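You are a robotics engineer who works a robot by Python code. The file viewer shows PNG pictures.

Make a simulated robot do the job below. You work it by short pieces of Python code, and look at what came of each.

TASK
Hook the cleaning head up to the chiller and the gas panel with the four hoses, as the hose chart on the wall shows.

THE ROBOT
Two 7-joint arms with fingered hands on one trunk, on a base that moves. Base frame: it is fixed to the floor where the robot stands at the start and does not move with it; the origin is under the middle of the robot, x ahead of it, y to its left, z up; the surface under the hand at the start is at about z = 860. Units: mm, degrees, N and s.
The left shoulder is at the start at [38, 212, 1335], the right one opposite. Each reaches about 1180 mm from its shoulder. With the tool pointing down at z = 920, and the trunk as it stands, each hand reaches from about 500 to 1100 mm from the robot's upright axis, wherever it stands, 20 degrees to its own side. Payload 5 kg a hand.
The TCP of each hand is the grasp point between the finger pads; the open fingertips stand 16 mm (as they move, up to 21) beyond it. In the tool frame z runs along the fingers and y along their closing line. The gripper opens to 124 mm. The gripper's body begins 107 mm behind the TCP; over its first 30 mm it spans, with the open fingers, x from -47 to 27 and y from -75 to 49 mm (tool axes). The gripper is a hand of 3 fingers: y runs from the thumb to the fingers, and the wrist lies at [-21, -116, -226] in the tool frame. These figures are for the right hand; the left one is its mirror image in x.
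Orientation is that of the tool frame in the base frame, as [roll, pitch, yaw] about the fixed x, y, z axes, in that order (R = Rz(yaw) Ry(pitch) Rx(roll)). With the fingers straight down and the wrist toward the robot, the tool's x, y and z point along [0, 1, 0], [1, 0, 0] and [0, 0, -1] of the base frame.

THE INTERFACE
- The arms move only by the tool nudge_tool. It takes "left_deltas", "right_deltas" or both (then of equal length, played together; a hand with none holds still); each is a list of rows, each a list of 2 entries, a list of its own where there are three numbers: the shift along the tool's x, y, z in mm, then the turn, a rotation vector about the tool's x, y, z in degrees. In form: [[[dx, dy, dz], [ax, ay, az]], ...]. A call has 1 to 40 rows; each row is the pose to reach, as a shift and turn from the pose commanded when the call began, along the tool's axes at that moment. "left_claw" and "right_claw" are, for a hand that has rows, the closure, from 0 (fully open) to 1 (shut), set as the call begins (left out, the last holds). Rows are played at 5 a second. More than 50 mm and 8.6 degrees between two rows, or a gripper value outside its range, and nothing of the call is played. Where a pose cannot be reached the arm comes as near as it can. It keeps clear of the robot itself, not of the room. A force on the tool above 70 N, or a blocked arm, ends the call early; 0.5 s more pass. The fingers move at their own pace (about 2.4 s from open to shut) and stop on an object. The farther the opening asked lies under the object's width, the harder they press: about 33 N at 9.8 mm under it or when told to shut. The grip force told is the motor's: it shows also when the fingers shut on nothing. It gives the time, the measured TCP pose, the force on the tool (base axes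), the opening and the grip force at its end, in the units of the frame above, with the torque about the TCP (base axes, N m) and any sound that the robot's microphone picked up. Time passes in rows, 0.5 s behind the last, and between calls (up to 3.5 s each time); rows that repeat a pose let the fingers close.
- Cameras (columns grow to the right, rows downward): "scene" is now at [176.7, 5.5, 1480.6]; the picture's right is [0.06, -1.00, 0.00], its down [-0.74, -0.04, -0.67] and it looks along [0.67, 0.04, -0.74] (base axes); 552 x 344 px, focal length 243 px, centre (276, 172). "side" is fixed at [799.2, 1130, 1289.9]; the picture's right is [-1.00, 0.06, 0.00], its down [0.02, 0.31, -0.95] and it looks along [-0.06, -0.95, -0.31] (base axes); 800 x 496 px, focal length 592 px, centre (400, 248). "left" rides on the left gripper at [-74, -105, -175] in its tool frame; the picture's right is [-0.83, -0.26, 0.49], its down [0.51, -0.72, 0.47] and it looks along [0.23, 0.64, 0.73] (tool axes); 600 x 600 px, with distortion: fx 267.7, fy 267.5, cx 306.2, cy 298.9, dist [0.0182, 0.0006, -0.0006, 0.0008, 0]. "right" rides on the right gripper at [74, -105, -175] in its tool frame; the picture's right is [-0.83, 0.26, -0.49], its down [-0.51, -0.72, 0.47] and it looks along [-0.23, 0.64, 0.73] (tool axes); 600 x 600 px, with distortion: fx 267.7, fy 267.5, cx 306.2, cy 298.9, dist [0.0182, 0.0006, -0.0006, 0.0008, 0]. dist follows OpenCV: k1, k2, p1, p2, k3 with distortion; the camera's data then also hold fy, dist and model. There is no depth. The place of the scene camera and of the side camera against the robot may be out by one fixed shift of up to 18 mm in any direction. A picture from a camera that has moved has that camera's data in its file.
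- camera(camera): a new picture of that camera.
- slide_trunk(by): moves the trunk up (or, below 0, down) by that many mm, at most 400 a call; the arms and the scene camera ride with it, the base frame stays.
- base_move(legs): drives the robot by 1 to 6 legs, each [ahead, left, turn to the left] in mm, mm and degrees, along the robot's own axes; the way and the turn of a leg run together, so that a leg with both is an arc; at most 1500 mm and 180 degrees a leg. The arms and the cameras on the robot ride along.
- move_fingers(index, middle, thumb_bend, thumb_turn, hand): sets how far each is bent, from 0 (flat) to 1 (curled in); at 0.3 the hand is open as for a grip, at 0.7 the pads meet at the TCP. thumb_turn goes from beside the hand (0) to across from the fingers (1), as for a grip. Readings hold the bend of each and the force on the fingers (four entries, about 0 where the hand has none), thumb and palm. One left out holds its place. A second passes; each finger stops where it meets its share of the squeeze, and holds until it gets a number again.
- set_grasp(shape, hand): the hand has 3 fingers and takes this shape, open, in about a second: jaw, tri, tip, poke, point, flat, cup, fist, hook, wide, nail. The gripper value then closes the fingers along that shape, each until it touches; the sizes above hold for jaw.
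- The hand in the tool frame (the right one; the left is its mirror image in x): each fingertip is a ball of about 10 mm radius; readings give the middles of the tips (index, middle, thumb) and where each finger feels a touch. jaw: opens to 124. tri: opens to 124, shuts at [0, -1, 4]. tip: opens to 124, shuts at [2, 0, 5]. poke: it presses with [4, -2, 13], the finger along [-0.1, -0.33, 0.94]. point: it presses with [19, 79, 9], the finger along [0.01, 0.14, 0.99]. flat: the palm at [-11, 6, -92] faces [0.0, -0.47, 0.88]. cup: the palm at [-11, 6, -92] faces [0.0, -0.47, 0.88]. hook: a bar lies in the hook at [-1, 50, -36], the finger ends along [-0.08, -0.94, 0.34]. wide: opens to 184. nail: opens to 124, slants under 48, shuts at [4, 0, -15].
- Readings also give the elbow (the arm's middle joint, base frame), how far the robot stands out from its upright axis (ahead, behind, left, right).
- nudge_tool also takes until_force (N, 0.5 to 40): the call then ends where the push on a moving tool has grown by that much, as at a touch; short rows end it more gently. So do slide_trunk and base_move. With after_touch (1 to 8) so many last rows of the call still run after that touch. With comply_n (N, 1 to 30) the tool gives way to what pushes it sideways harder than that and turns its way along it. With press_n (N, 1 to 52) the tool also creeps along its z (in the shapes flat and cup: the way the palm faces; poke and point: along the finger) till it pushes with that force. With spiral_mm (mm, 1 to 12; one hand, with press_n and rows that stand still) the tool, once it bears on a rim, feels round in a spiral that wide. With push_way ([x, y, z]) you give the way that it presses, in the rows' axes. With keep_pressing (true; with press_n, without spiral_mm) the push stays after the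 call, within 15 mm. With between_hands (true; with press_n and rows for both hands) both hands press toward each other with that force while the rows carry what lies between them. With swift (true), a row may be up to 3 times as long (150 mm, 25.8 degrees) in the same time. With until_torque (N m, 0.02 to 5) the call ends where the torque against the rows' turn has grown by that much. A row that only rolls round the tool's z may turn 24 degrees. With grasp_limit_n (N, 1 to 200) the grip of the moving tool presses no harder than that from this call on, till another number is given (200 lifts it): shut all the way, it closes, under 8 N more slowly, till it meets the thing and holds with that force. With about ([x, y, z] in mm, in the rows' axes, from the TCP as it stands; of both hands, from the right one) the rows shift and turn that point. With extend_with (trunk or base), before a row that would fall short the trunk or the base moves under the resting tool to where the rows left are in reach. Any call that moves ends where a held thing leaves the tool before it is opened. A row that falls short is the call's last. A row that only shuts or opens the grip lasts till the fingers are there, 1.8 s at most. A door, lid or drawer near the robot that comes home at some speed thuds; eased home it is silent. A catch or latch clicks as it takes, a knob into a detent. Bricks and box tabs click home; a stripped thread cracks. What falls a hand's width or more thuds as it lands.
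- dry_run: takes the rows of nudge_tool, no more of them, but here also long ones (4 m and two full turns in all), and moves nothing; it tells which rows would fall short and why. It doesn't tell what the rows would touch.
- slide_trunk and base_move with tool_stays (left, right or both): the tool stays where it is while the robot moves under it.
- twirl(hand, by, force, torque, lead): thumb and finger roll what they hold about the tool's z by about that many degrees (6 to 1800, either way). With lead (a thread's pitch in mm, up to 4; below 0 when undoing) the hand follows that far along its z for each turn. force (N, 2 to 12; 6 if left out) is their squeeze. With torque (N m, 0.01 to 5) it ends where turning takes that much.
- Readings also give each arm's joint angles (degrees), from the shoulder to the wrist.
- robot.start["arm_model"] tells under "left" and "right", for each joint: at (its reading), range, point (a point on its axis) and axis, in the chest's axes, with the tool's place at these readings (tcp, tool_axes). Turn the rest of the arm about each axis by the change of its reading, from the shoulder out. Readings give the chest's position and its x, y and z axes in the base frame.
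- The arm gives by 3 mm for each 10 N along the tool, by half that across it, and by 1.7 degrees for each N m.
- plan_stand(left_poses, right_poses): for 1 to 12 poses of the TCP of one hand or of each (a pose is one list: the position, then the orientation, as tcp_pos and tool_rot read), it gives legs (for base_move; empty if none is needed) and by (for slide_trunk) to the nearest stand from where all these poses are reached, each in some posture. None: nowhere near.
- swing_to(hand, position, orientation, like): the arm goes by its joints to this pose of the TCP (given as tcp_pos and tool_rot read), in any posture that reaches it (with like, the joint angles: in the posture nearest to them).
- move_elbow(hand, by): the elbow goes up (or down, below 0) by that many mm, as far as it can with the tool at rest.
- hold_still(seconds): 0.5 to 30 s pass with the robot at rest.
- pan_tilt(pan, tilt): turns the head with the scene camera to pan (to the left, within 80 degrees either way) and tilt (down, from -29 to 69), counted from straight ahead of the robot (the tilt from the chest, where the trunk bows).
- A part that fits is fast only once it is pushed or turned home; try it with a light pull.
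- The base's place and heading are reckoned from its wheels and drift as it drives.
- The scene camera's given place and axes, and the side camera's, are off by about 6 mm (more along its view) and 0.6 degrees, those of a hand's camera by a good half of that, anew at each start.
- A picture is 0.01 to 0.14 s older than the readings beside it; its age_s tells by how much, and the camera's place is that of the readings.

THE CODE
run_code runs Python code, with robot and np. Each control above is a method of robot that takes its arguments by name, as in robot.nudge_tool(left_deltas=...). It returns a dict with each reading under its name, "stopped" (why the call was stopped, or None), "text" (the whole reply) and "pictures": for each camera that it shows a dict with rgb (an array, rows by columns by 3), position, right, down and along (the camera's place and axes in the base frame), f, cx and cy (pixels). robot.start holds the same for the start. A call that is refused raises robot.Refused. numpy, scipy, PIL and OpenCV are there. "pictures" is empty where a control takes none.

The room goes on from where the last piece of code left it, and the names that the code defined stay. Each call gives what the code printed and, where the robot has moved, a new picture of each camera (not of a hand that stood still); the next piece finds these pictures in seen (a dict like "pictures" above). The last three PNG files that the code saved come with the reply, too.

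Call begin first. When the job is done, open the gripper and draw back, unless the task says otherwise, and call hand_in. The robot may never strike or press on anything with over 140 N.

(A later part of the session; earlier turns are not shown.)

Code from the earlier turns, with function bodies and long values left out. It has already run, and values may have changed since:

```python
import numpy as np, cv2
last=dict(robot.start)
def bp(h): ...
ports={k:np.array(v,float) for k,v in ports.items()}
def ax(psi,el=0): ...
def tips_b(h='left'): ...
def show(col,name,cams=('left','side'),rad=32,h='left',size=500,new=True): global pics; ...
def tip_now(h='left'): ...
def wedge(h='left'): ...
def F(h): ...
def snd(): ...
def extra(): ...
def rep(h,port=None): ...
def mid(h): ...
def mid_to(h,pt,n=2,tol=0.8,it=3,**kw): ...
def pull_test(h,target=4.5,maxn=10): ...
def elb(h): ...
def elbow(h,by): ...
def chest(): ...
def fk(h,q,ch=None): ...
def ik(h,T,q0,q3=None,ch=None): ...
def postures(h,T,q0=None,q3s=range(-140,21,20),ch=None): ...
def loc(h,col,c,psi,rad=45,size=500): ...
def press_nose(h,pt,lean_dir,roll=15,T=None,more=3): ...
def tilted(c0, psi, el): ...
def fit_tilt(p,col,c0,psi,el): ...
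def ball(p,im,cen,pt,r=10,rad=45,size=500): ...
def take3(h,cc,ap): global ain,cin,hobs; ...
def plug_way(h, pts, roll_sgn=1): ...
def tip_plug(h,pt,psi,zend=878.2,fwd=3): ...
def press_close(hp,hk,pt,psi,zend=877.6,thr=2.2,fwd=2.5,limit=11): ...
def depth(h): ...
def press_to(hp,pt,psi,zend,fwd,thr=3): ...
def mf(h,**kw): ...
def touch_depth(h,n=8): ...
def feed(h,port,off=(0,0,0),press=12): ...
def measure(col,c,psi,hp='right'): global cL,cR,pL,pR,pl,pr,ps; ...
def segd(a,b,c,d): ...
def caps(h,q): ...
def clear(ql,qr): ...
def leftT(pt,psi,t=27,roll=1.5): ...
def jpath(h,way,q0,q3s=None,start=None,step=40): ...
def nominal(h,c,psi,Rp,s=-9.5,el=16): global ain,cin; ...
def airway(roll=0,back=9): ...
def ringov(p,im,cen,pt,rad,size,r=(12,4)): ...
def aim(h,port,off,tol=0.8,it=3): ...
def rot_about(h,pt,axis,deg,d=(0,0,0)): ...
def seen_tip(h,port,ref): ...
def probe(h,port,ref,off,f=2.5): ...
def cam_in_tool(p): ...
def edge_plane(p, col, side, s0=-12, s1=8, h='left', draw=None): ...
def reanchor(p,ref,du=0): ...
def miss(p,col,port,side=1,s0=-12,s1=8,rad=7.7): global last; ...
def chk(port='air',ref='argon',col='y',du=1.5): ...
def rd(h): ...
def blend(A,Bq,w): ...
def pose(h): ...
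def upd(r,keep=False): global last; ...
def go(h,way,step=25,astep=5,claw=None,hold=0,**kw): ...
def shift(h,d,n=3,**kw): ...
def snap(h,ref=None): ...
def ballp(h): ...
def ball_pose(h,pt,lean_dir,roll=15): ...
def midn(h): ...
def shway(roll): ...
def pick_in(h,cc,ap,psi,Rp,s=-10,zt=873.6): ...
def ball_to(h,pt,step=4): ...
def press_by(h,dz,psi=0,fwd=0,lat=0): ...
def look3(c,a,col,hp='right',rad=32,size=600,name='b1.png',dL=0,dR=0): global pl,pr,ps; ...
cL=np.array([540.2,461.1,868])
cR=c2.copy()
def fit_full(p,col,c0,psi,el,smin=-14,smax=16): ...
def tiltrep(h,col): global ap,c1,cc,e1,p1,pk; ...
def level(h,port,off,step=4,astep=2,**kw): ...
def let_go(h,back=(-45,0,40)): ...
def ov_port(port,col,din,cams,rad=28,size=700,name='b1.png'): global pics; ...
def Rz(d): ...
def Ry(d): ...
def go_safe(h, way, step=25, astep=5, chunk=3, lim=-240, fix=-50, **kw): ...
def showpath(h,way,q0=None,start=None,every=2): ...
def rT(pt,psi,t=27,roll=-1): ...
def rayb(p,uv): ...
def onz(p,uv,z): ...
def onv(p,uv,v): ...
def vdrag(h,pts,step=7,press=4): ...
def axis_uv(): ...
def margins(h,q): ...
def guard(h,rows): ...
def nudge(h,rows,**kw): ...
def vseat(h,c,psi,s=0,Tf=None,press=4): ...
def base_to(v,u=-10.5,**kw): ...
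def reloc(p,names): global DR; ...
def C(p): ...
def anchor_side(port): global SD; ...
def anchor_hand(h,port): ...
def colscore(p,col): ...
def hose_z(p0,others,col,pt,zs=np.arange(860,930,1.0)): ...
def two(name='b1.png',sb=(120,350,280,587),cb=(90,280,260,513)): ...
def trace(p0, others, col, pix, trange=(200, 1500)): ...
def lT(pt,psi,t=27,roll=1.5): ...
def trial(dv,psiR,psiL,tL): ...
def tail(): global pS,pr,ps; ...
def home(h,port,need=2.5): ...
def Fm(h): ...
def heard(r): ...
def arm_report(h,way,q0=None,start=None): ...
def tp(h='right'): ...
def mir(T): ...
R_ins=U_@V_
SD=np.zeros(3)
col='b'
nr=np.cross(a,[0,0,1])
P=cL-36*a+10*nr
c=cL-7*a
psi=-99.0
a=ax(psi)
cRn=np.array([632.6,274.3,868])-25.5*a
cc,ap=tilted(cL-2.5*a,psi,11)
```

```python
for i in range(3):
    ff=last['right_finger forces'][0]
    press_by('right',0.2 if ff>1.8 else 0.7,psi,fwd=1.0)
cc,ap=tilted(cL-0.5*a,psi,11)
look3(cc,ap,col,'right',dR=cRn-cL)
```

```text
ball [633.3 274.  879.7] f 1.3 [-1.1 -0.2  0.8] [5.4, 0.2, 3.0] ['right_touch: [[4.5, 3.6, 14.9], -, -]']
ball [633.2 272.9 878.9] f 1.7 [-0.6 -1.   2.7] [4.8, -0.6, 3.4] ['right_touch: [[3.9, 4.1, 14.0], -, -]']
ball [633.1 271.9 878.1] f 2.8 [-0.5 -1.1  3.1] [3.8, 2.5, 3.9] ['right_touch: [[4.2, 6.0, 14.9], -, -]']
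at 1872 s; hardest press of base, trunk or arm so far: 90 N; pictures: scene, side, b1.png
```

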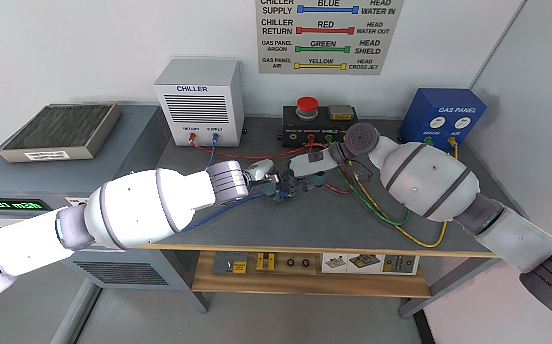

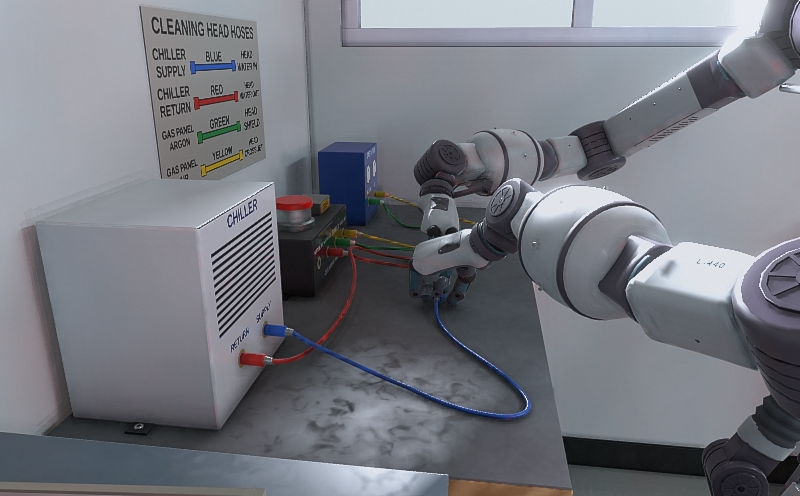

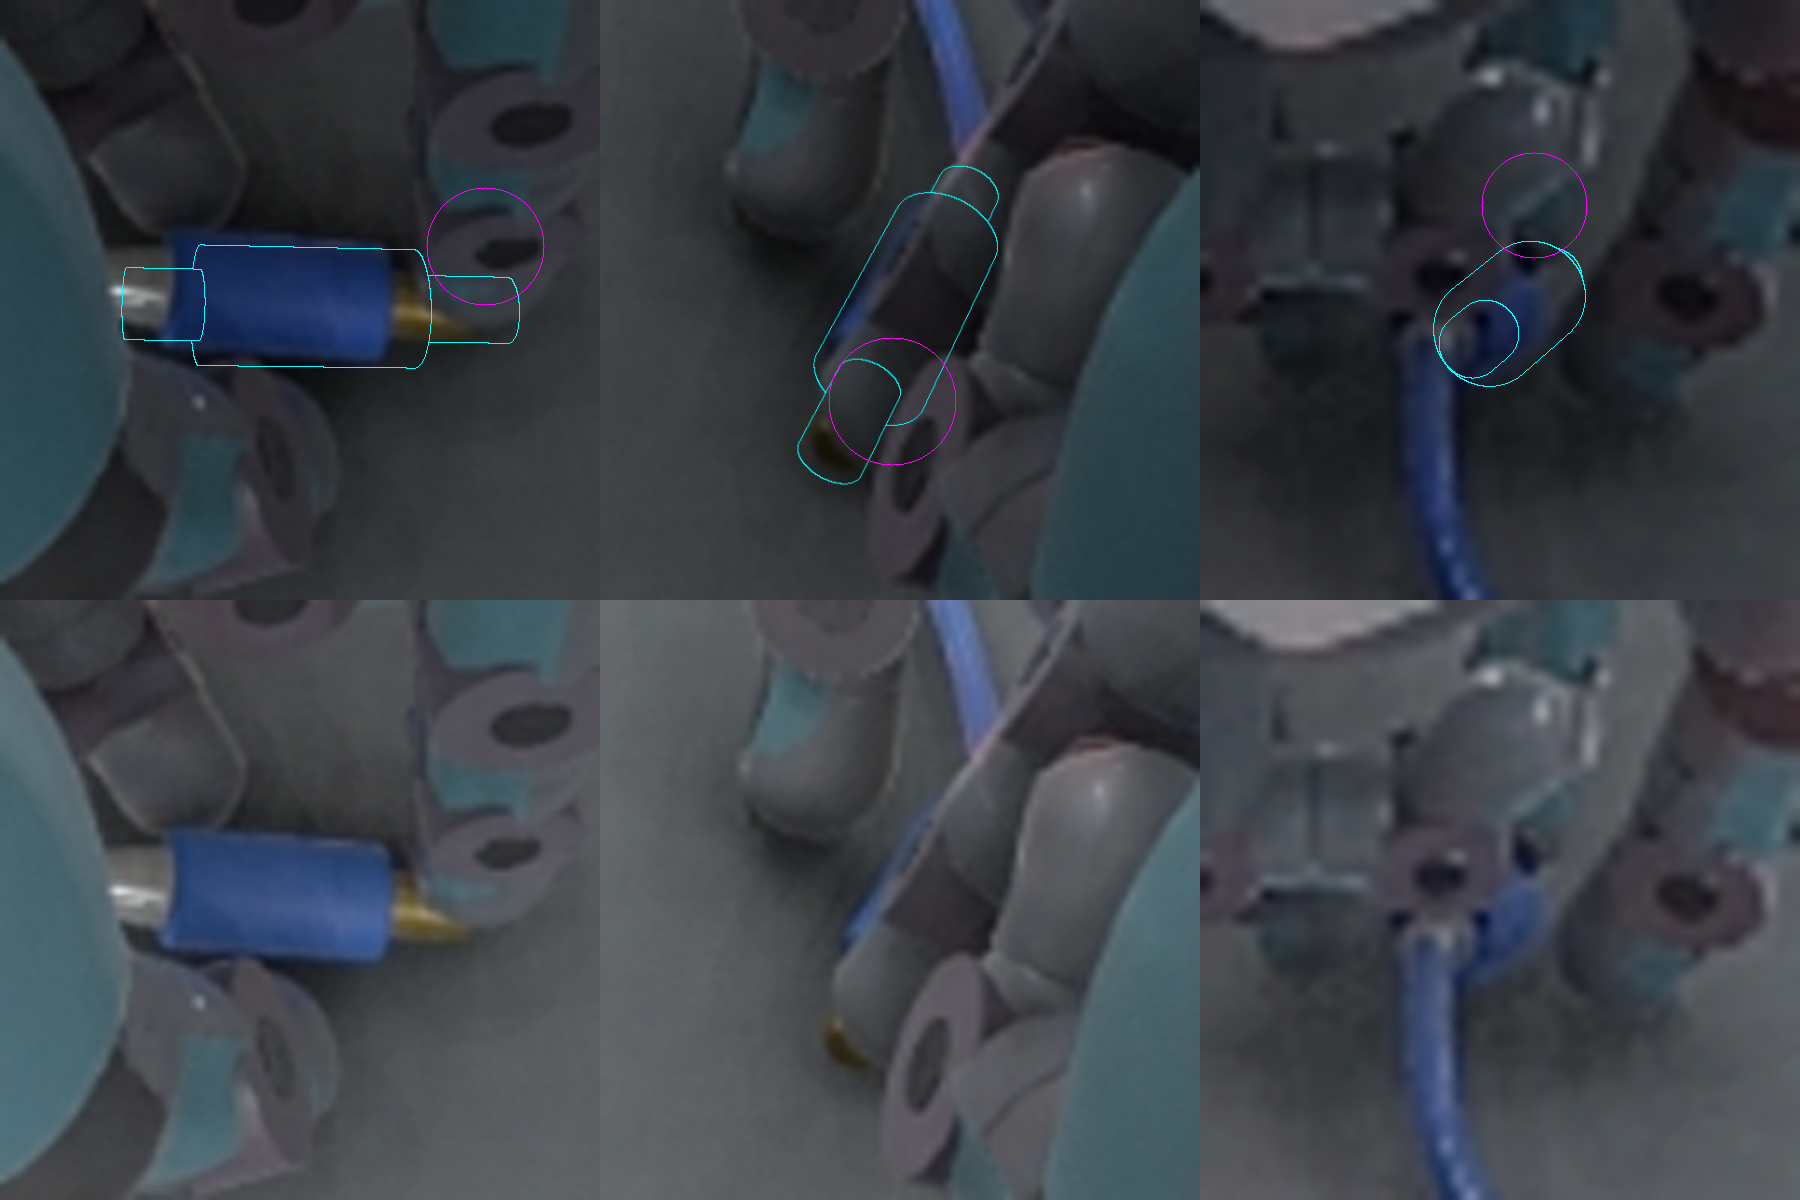

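```python
r=shift('left',[0,0,0],claw=1.0,grasp_limit_n=14,n=3)
tp('left'); print(last['right_finger forces'])
r=shift('left',[0,0,0],n=2); tp('left'); print(last['right_finger forces'])
psi=-101.5; a=ax(psi)
cc,ap=tilted(cL-4.5*a+[0.8,0,0],psi,13)
take3('left',cc,ap); depth('left')
look3(cc,ap,col,'right',dR=cRn-cL)
```

```text
[-2.9, 15.5, 4.5] [-0.9, -13.7, 3.3] [[-2.6, 8.8, 4.2], None, [-0.7, -7.7, 5.4]] [12.2, 0.1, 0.1, 0.0, 13.6, 0.0] [0.4 1.  1.2] 11.5
[2.2, 0.1, 0.0, 0.0, 0.1, 0.0]
[-1.4, 16.1, 5.5] [-0.9, -13.7, 3.3] [[-1.7, 8.8, 4.1], None, [-1.9, -8.4, 6.5]] [13.4, 0.1, 0.0, 0.1, 15.4, 0.1] [0.6 0.6 2.4] 10.6
[0.1, 0.0, 0.0, 0.1, 0.0, 0.0]
cin [-9.1 -1.8 11.7] [-0.74, -0.236, 0.629]
pinch at s=-11.2, axis outward of tip centres by 0.4
at 1875 s; hardest press of base, trunk or arm so far: 90 N; pictures: scene, left, side, b1.png
```

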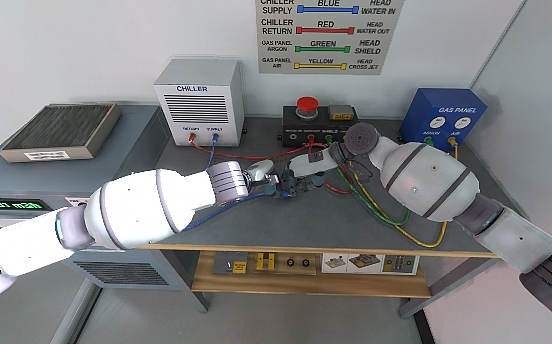

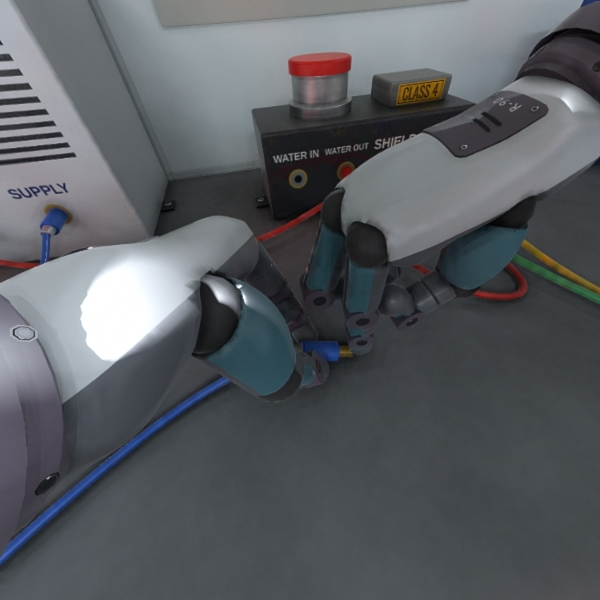

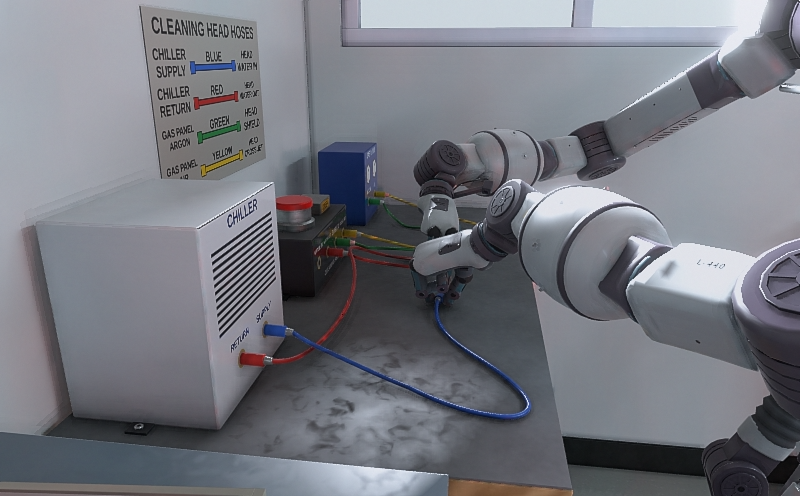

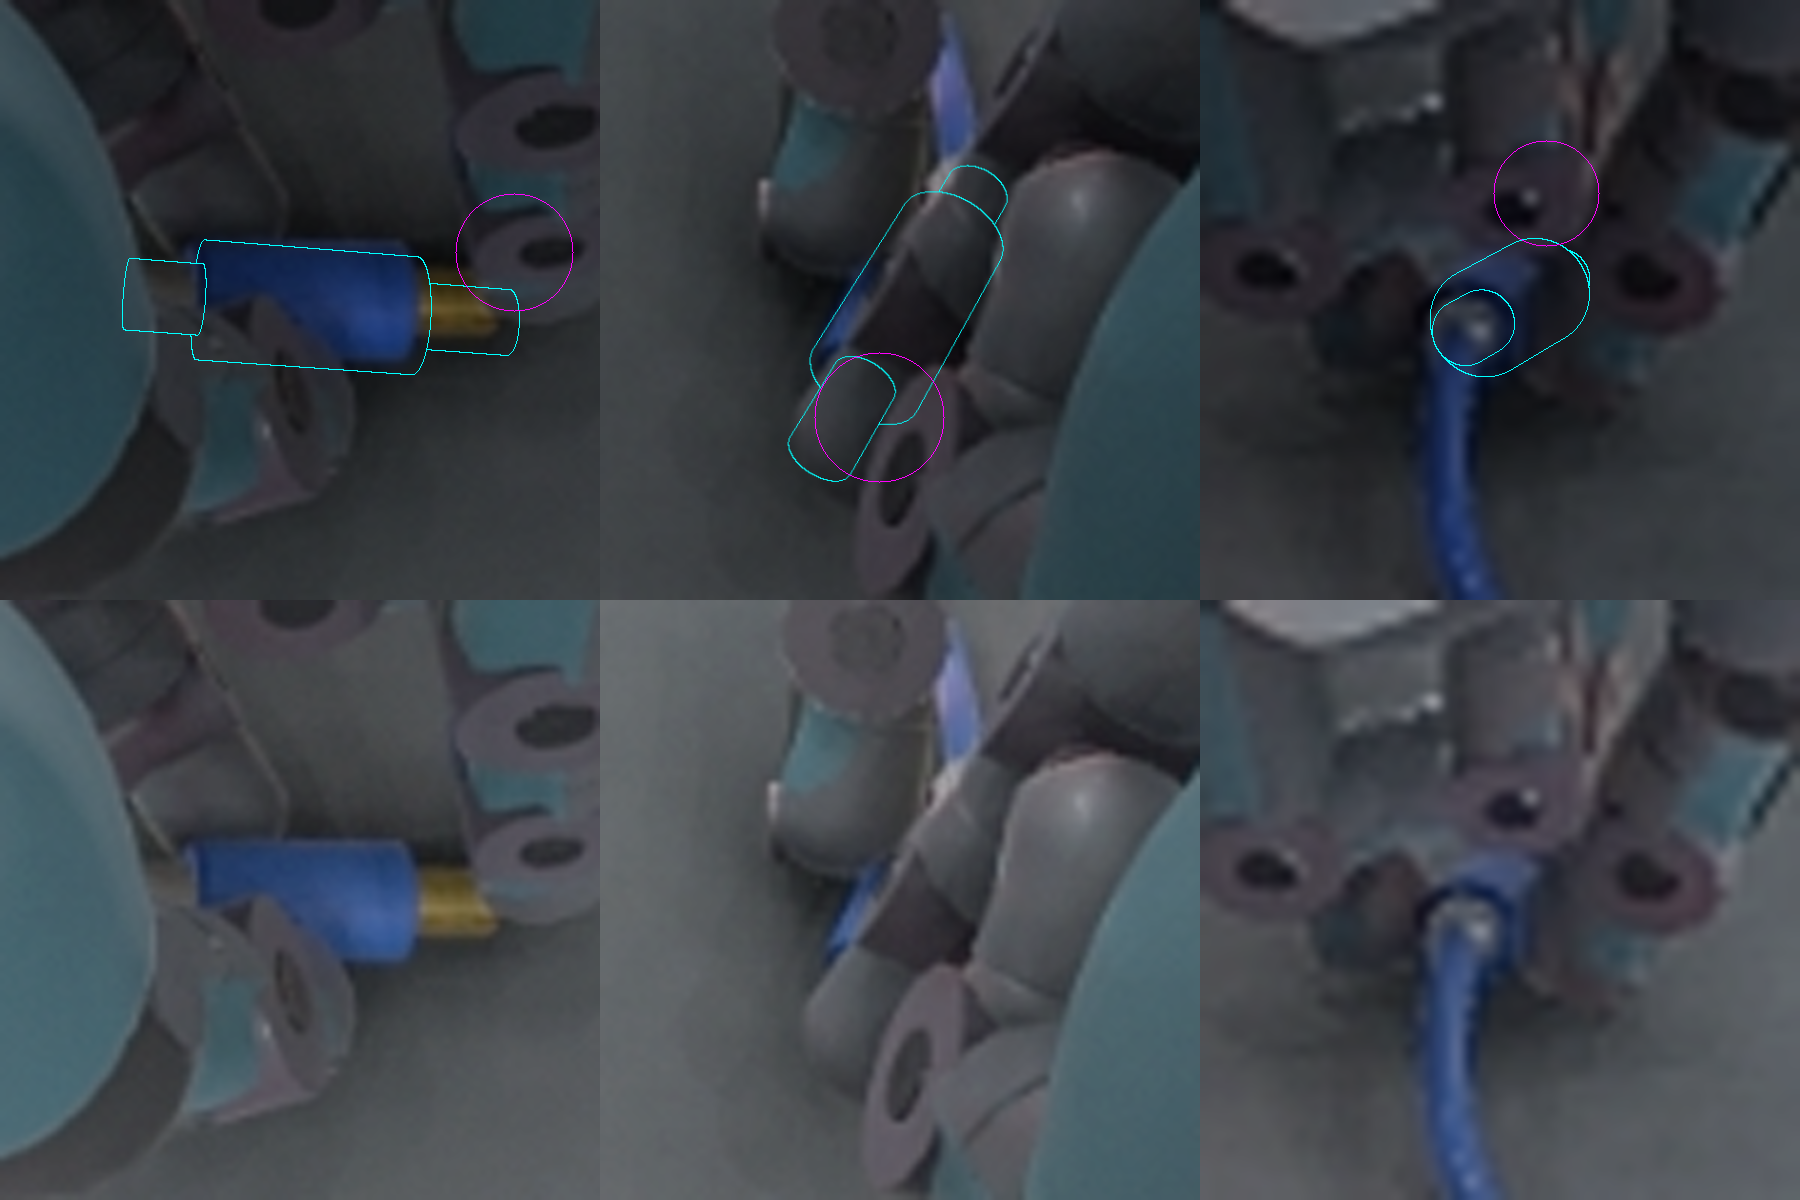

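```python
shift('right',10*a+[0,0,25],n=5)
shift('right',[0,-25,25],n=4)
r=shift('left',[0,0,6],n=3); tp('left')
psi=-97.5; a=ax(psi)
cc,ap=tilted(cL-6*a+[1.3,0,0],psi,12.5)
take3('left',cc+[0,0,5],ap); depth('left')
print(margins('right',np.array(last['right_joint angles'])))
show(col,'b1.png',('left','right','side'),32,'left',600)
```

```text
[-2.2, 16.5, 5.3] [-0.2, -16.2, 3.3] [[-1.7, 9.6, 5.3], None, [-1.8, -6.1, 4.3]] [6.0, 0.0, 0.1, 0.0, 5.9, 0.0] [ 0.4 -0.8 -0.5] 10.7
cin [-7.3 -1.2 12. ] [-0.757, -0.17, 0.631]
pinch at s=-9.7, axis outward of tip centres by 2.0
{'hip': 400, 'wall': 102, 'bench': 130}
{'left': (268, 302, 368, 402), 'right': (253, 297, 329, 373), 'side': (416, 269, 466, 319)}
at 1879 s; hardest press of base, trunk or arm so far: 90 N; pictures: scene, right, left, side, b1.png
```

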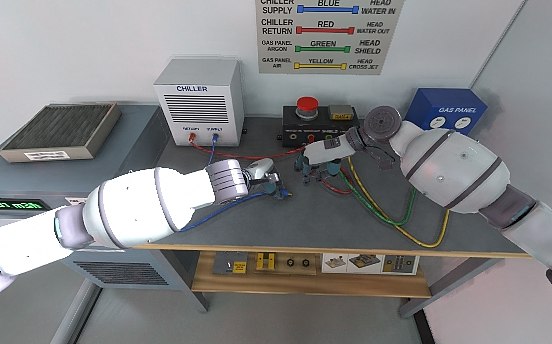

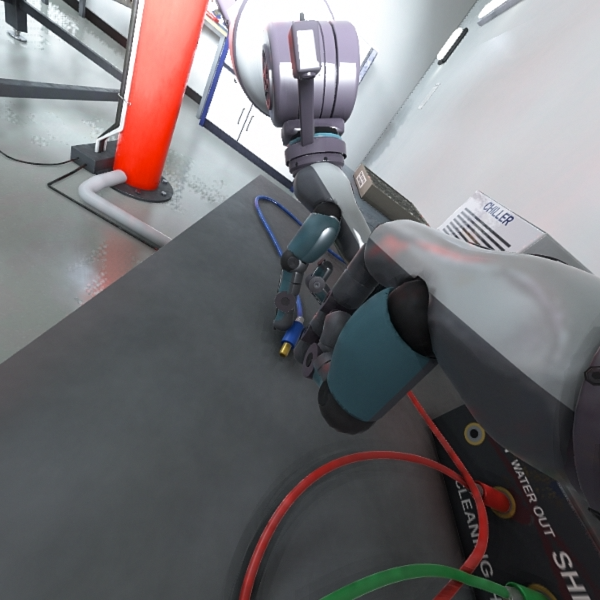

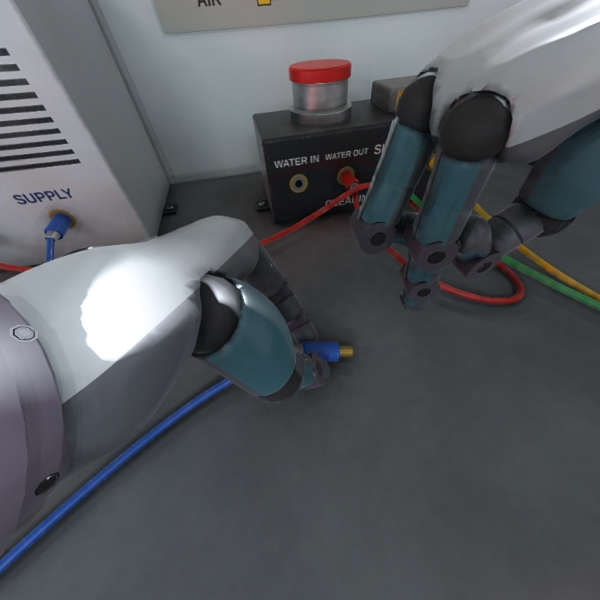

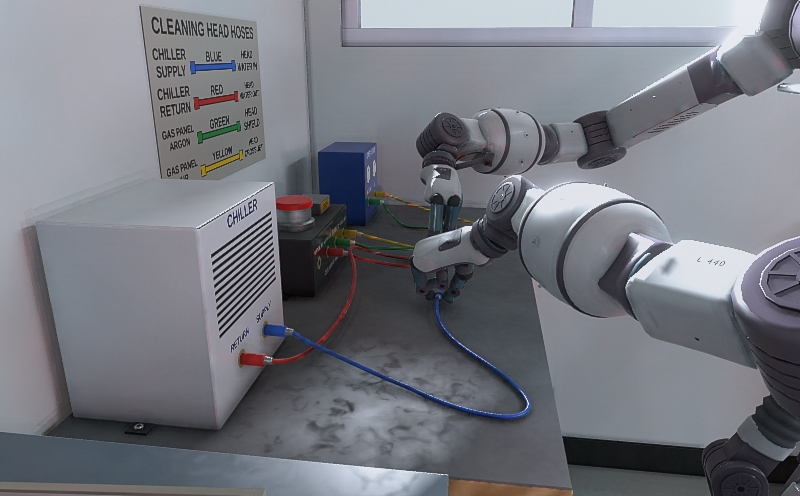

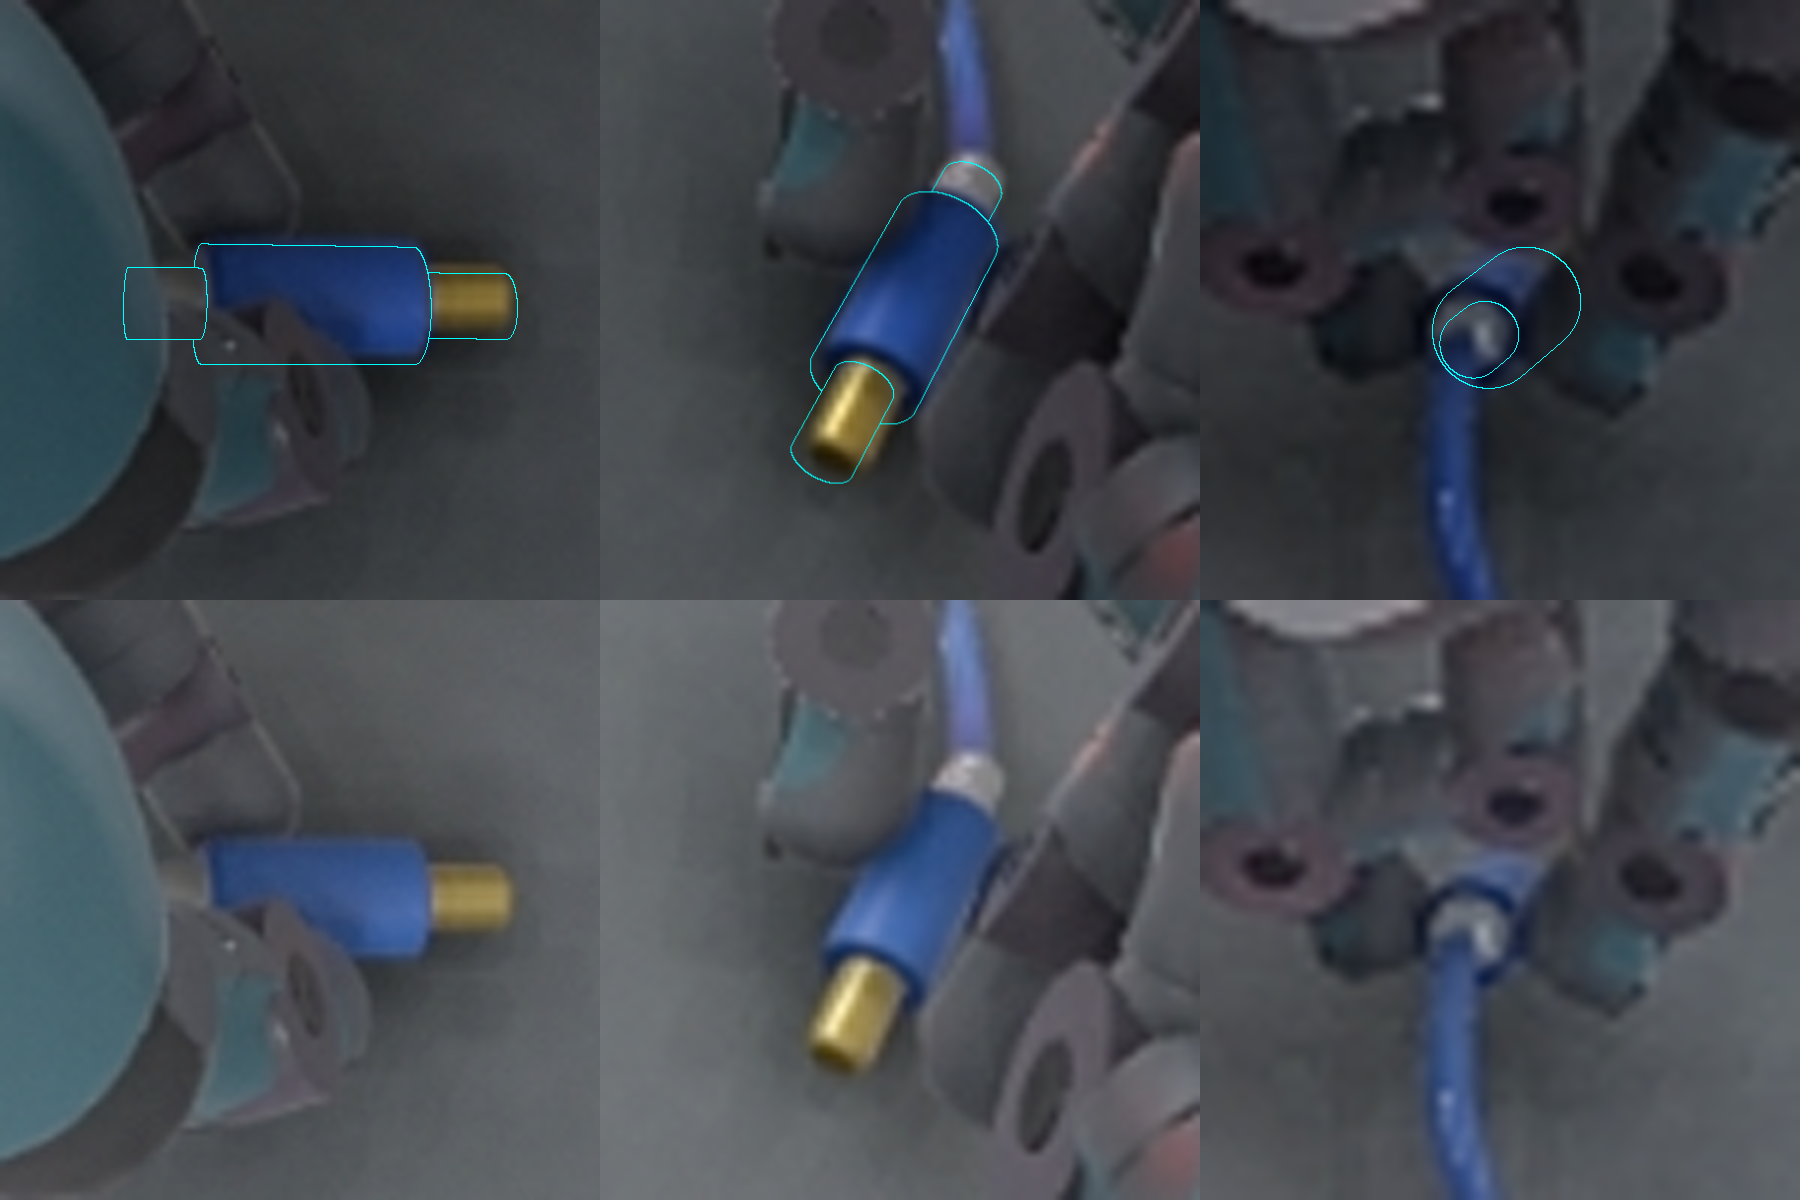

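```python
take3('left',cc+[0,0,6],ap); depth('left')
Tr=bp('right')
go_safe('right',[(Tr[0]+[0,-10,70],Tr[1])],step=15)
elbow('right',-110)
Tr=bp('right')
wr=[(np.array([630,170,1010.]),Rz(-50)@Tr[1]),(np.array([620,90,1010.]),Rz(-100)@Tr[1]),rT([620,-10,1010],35)]
showpath('right',wr,every=2)
h='left'; port='win'
t0=tip_now(h)[0]
for sg in (1,-1):
    w=plug_way(h,[(ports[port]+[-18,0,0],0,0,20)],sg); print(sg,w[0][0],w[0][1])
print(R_ins)
```

```text
cin [-8.  -1.  11.2] [-0.757, -0.17, 0.631]
pinch at s=-9.7, axis outward of tip centres by 1.0
right uvz [ 636.   225.7 1001.5] F [-1.3  0.4 -0.1] w 0.0 gf 0.0 elb [ 317. -218. 1117.] j [68, 42, -53, 99, 102, -66, -52] t 1881.1
right uvz [ 636.   225.7 1001.5] F [ 0.  -0.1  0.3] w 0.0 gf 0.0 elb [ 297. -127. 1010.] j [54, 29, -28, 99, 87, -85, -50] t 1882.5
[51, 30, -26, 103, 83, -82, -44] 0.0 tcp [ 635.  218. 1003.] elb [ 280. -143. 1004.] wr [ 635.   46. 1190.]
[46, 32, -23, 110, 74, -76, -32] 0.0 tcp [ 633.  202. 1005.] elb [ 247. -159.  992.] wr [ 591.   35. 1193.]
[42, 33, -20, 116, 62, -73, -17] 0.0 tcp [ 632.  186. 1008.] elb [ 219. -165.  979.] wr [ 550.   35. 1195.]
[38, 32, -18, 122, 49, -73, -4] 0.0 tcp [ 630.  170. 1010.] elb [ 196. -157.  962.] wr [ 513.   44. 1198.]
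[34, 30, -16, 126, 35, -77, 8] 0.0 tcp [ 627.  147. 1010.] elb [ 177. -143.  945.] wr [ 483.   54. 1198.]
[32, 27, -15, 129, 21, -82, 19] 0.0 tcp [ 624.  124. 1010.] elb [ 166. -122.  929.] wr [ 462.   70. 1198.]
[31, 24, -16, 131, 8, -89, 27] 0.0 tcp [ 621.  101. 1010.] elb [163. -97. 916.] wr [ 450.   89. 1198.]
[30, 20, -13, 131, -1, -93, 35] 0.0 tcp [ 620.   76. 1010.] elb [157. -72. 904.] wr [ 447.   89. 1197.]
[29, 17, -8, 131, -4, -95, 44] 0.0 tcp [ 619.   47. 1011.] elb [148. -44. 891.] wr [ 447.   69. 1198.]
[28, 12, -2, 131, -8, -98, 52] 0.0 tcp [ 618.   18. 1012.] elb [146. -14. 882.] wr [ 449.   50. 1199.]
[28, 8, 3, 130, -11, -100, 60] 0.0 tcp [ 617.  -11. 1013.] elb [151.  17. 878.] wr [ 452.   29. 1203.]
[28, 8, 3, 130, -11, -100, 60] 0.0 tcp [ 617.  -11. 1013.] elb [151.  17. 878.] wr [ 452.   29. 1203.]
1 [806.5 270.8 911. ] [[-0.8 -0.2  0.6]
 [-0.1 -0.9 -0.4]
 [ 0.6 -0.3  0.7]]
-1 [806.5 266.  916.7] [[-0.8 -0.2  0.6]
 [ 0.1  0.9  0.4]
 [-0.6  0.3 -0.7]]
[[-0.7 -0.1  0.7]
 [-0.3  0.9 -0.2]
 [-0.6 -0.3 -0.7]]
at 1883 s; hardest press of base, trunk or arm so far: 90 N; pictures: scene, right, side
```

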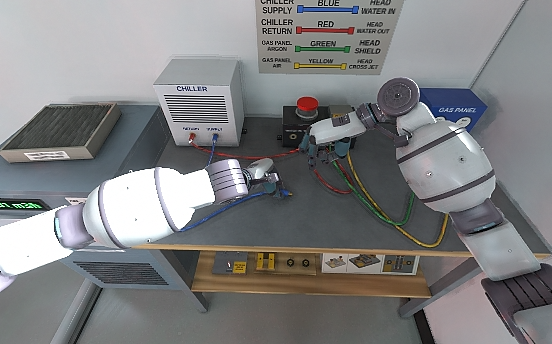

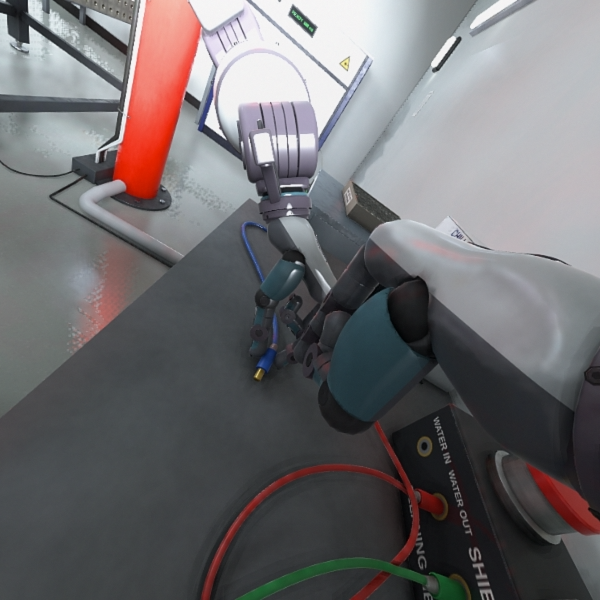

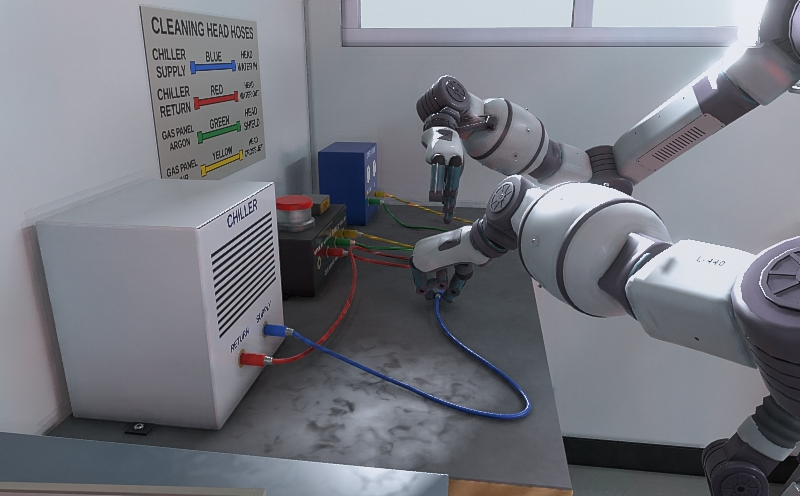

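```python
go_safe('right',wr[:1],step=20,astep=6)
elbow('right',40)
go_safe('right',wr[1:2],step=20,astep=6)
elbow('right',50)
print(margins('right',np.array(last['right_joint angles'])))
go_safe('right',[rT([620,-60,1010],45)],step=20,astep=6)
print(margins('right',np.array(last['right_joint angles'])))
tp('left')
pts=[(np.array(t0)+[5,0,35],-92,-11,0),(np.array([690,245,925.]),-60,-7,-5),(np.array([760,255,935.]),-30,-3,-12),(np.array([820,266,930.]),-10,0,-20),(ports[port]+[-16,0,1],0,0,-20)]
way=plug_way(h,pts,-1)
print(way[-1][1])
showpath(h,way)
```

```text
right uvz [ 630.7  170.1 1011.2] F [ 0.1  0.2 -0.2] w 0.0 gf 0.0 elb [ 196. -166.  972.] j [38, 33, -19, 121, 49, -71, -3] t 1885.9
right uvz [ 630.7  170.1 1011.2] F [-0.5 -1.  -0.3] w 0.0 gf 0.0 elb [ 200. -198.  996.] j [41, 38, -24, 121, 50, -67, 1] t 1886.8
right uvz [ 619.5   89.5 1009. ] F [ 1.2 -0.6  0. ] w 0.0 gf 0.1 elb [ 172. -139.  942.] j [34, 30, -22, 131, 4, -92, 39] t 1889.8
right uvz [ 619.5   89.5 1009. ] F [-0.8 -0.6 -0.3] w 0.0 gf 0.1 elb [ 189. -194.  988.] j [39, 38, -30, 131, 8, -91, 49] t 1890.8
{'hip': 286, 'wall': 112, 'bench': 161}
right uvz [ 618.   -61.  1012.9] F [ 0.4  0.1 -0.4] w 0.0 gf 0.1 elb [ 108. -188.  956.] j [26, 35, -1, 128, 16, -91, 74] t 1893.8
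{'hip': 303, 'wall': 117, 'bench': 174}
[-2.2, 16.5, 5.3] [-0.2, -16.2, 3.3] [[-1.9, 8.6, 5.0], None, [-1.9, -7.2, 3.6]] [5.9, 0.0, 0.0, 0.1, 6.0, 0.0] [ 0.8 -0.6 -0.1] 10.6
[[-0.8 -0.2  0.6]
 [-0.3  0.9 -0.2]
 [-0.6 -0.3 -0.8]]
[62, 45, -68, 119, 23, -61, 93] 0.0 tcp [638. 314. 917.] elb [ 305.  822. 1087.] wr [ 501.  425. 1100.]
[60, 40, -65, 119, 17, -73, 104] 0.0 tcp [650. 301. 924.] elb [ 317.  787. 1061.] wr [ 495.  384. 1107.]
[60, 34, -64, 117, 12, -85, 114] 0.0 tcp [663. 287. 930.] elb [ 332.  744. 1038.] wr [ 497.  340. 1116.]
[59, 27, -62, 113, 9, -95, 123] 0.0 tcp [682. 279. 935.] elb [ 346.  698. 1020.] wr [ 512.  300. 1123.]
[59, 21, -59, 108, 6, -103, 133] 0.0 tcp [710. 276. 939.] elb [ 357.  650. 1007.] wr [ 541.  266. 1129.]
[59, 15, -55, 100, 4, -107, 142] 0.0 tcp [742. 275. 938.] elb [ 366.  603. 1001.] wr [ 581.  239. 1132.]
[60, 10, -50, 91, 2, -109, 151] 0.0 tcp [779. 273. 934.] elb [ 375.  559. 1000.] wr [ 629.  220. 1132.]
[62, 4, -49, 81, -1, -109, 158] 0.0 tcp [808. 268. 919.] elb [ 388.  515. 1011.] wr [ 670.  190. 1117.]
[62, 4, -49, 81, -1, -109, 158] 0.0 tcp [808. 268. 919.] elb [ 388.  515. 1011.] wr [ 670.  190. 1117.]
at 1894 s; hardest press of base, trunk or arm so far: 90 N; pictures: scene, right, side
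```

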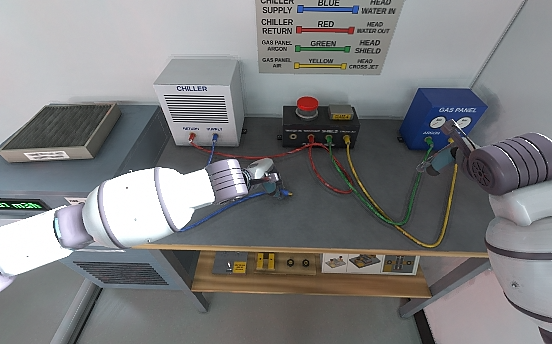

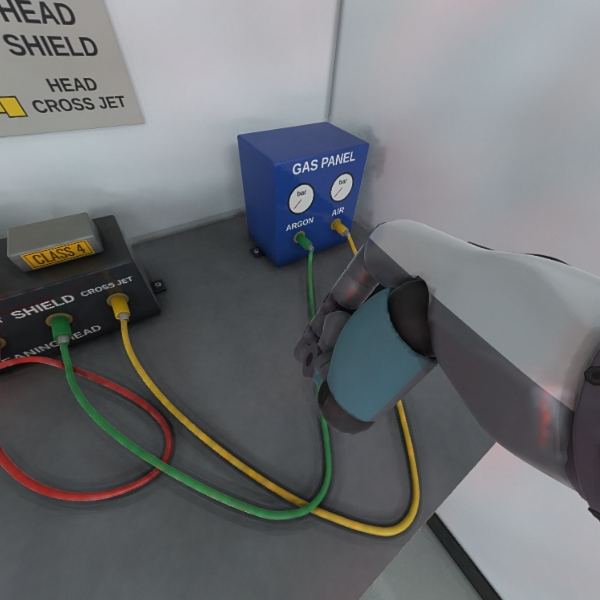

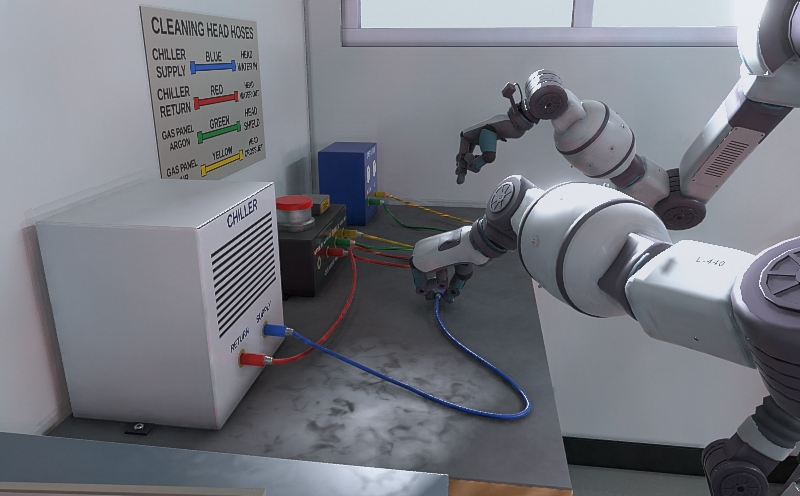

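```python
go(h,way[:3],step=15,astep=4); tp('left')
print(elb(h),last['left_joint angles'],margins(h,np.array(last['left_joint angles'])),clear(np.array(last['left_joint angles']),np.array(last['right_joint angles'])))
go(h,way[3:],step=10,astep=4); tp('left')
print(elb(h),last['left_joint angles'],margins(h,np.array(last['left_joint angles'])),clear(np.array(last['left_joint angles']),np.array(last['right_joint angles'])))
print(tip_now(h))
anchor_side(port); anchor_hand('left',port)
print(ports[port])
show(col,'b1.png',('left','side'),32,'left',700)
```

```text
[-2.2, 16.5, 5.3] [-0.2, -16.2, 3.3] [[-2.4, 9.8, 5.3], None, [-2.1, -6.5, 4.3]] [5.8, 0.0, 0.1, 0.0, 5.7, 0.0] [-0.4  0.2 -0.2] 11.0
[ 360.2  621.3 1002.7] [58.7, 17.8, -56.3, 103.9, 4.6, -106.0, 137.1] {'hip': 283, 'wall': 618, 'bench': 65} 137.53454803985852
[-2.2, 16.5, 5.3] [-0.2, -16.2, 3.3] [[-2.0, 9.2, 5.2], None, [-1.6, -7.1, 4.2]] [6.0, 0.0, 0.0, 0.0, 5.7, 0.0] [-0.1  0.3  0.3] 11.0
[ 381.7  515.1 1008.4] [61.3, 4.3, -48.8, 80.9, -1.7, -109.0, 157.3] {'hip': 252, 'wall': 549, 'bench': 59} 126.9865770736379
(array([850.2, 267.8, 916.2]), array([ 1., -0.,  0.]))
side anchor [-0.1 -0.1  0.1] 0.3
left anchor [-0.2 -0.1  0. ] 0.9
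[866.3 268.4 913.9]
{'left': (269, 301, 369, 401), 'side': (318, 238, 366, 286)}
at 1901 s; hardest press of base, trunk or arm so far: 90 N; pictures: scene, left, side, b1.png
```

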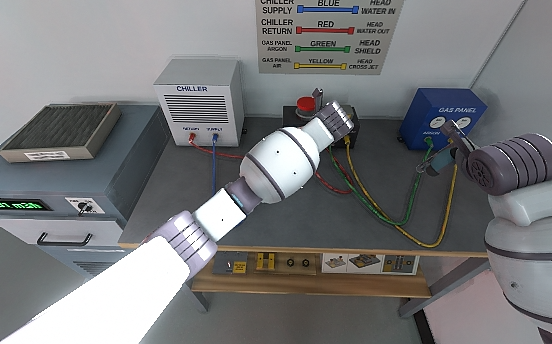

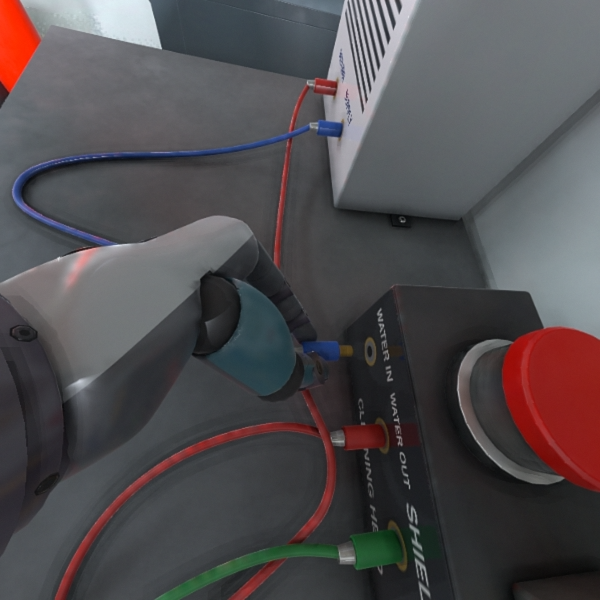

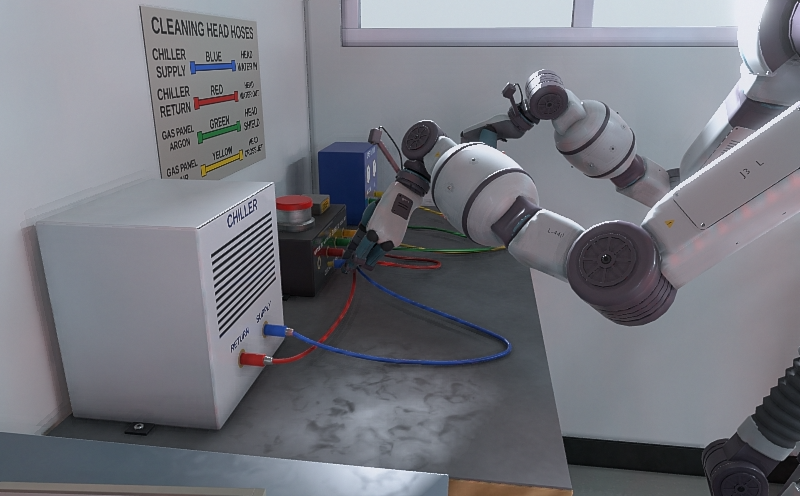

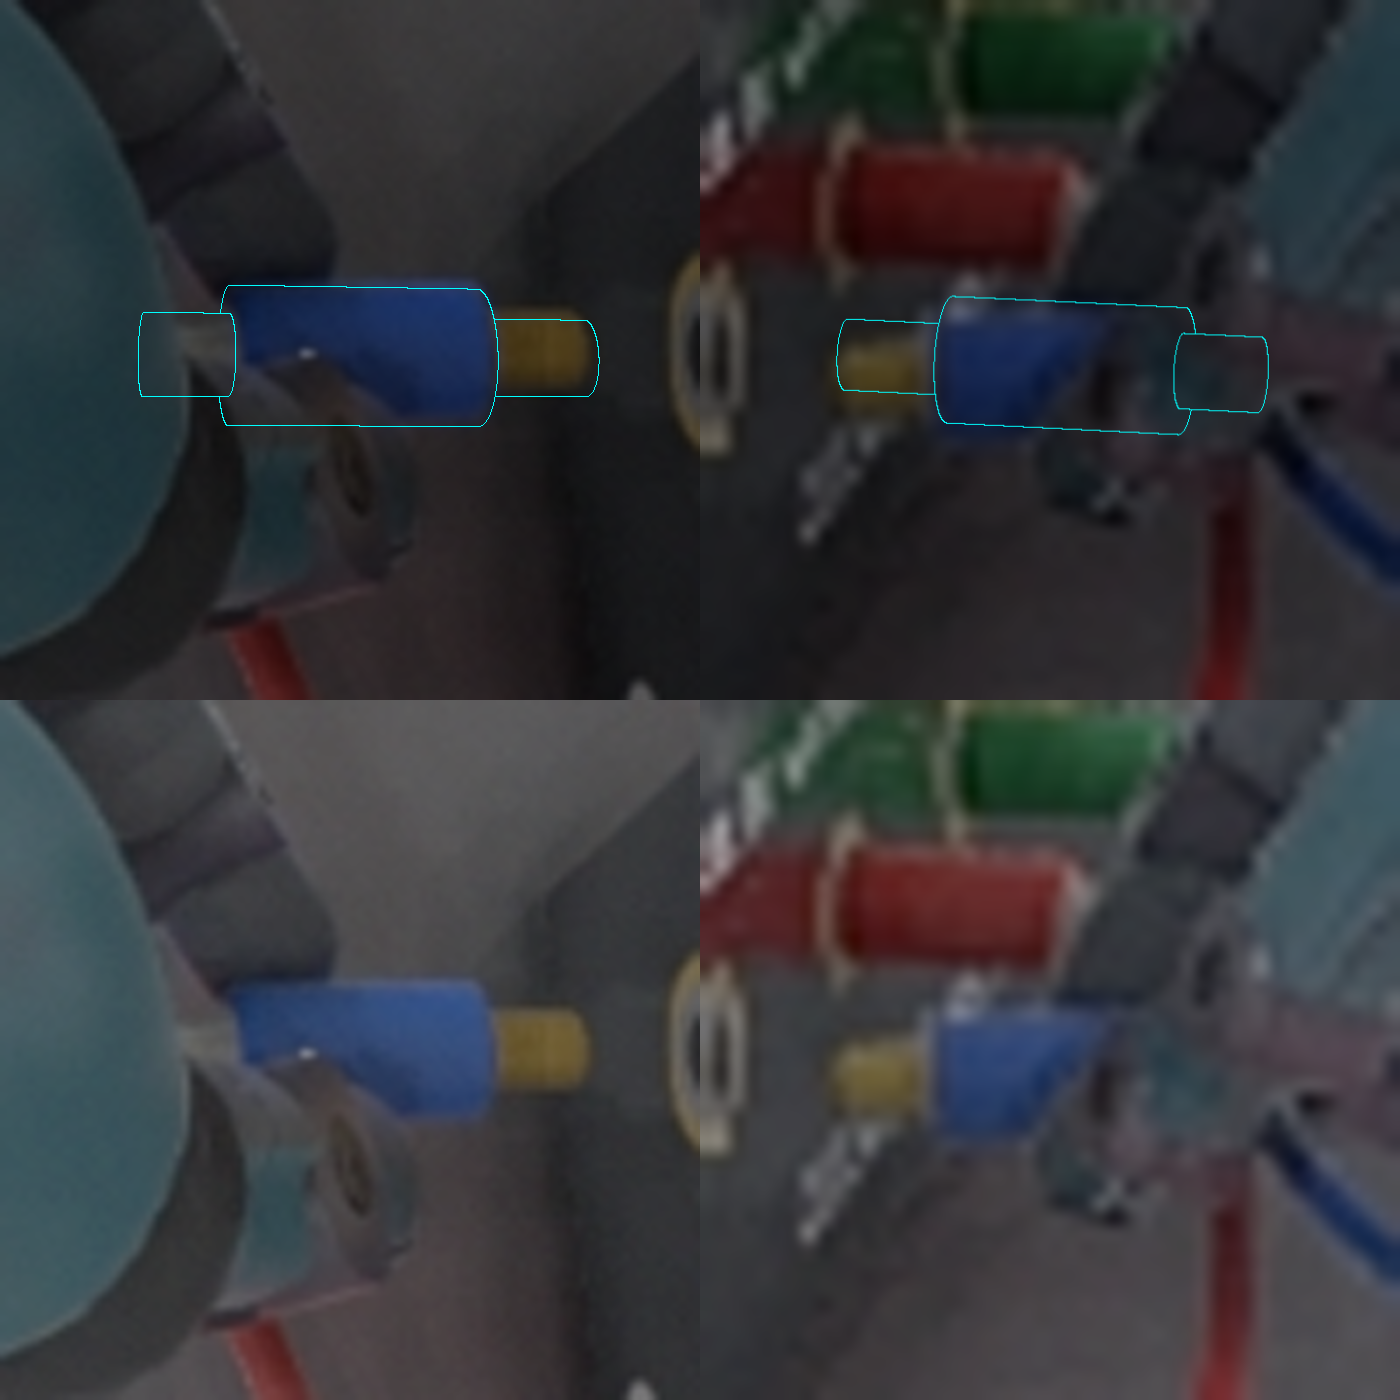

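```python
print(SD)
ov_port(port,col,0,('left','side'),rad=32,name='b2.png')
ov_port('wout' if 'wout' in ports else list(ports)[0],'r',13.5,('left','side'),rad=32,name='b3.png')
print(list(ports))
```

```text
[0. 0. 0.]
['ret', 'sup', 'win', 'wout', 'shield', 'cross', 'argon', 'air']
at 1901 s; hardest press of base, trunk or arm so far: 90 N; pictures: b2.png, b3.png
```

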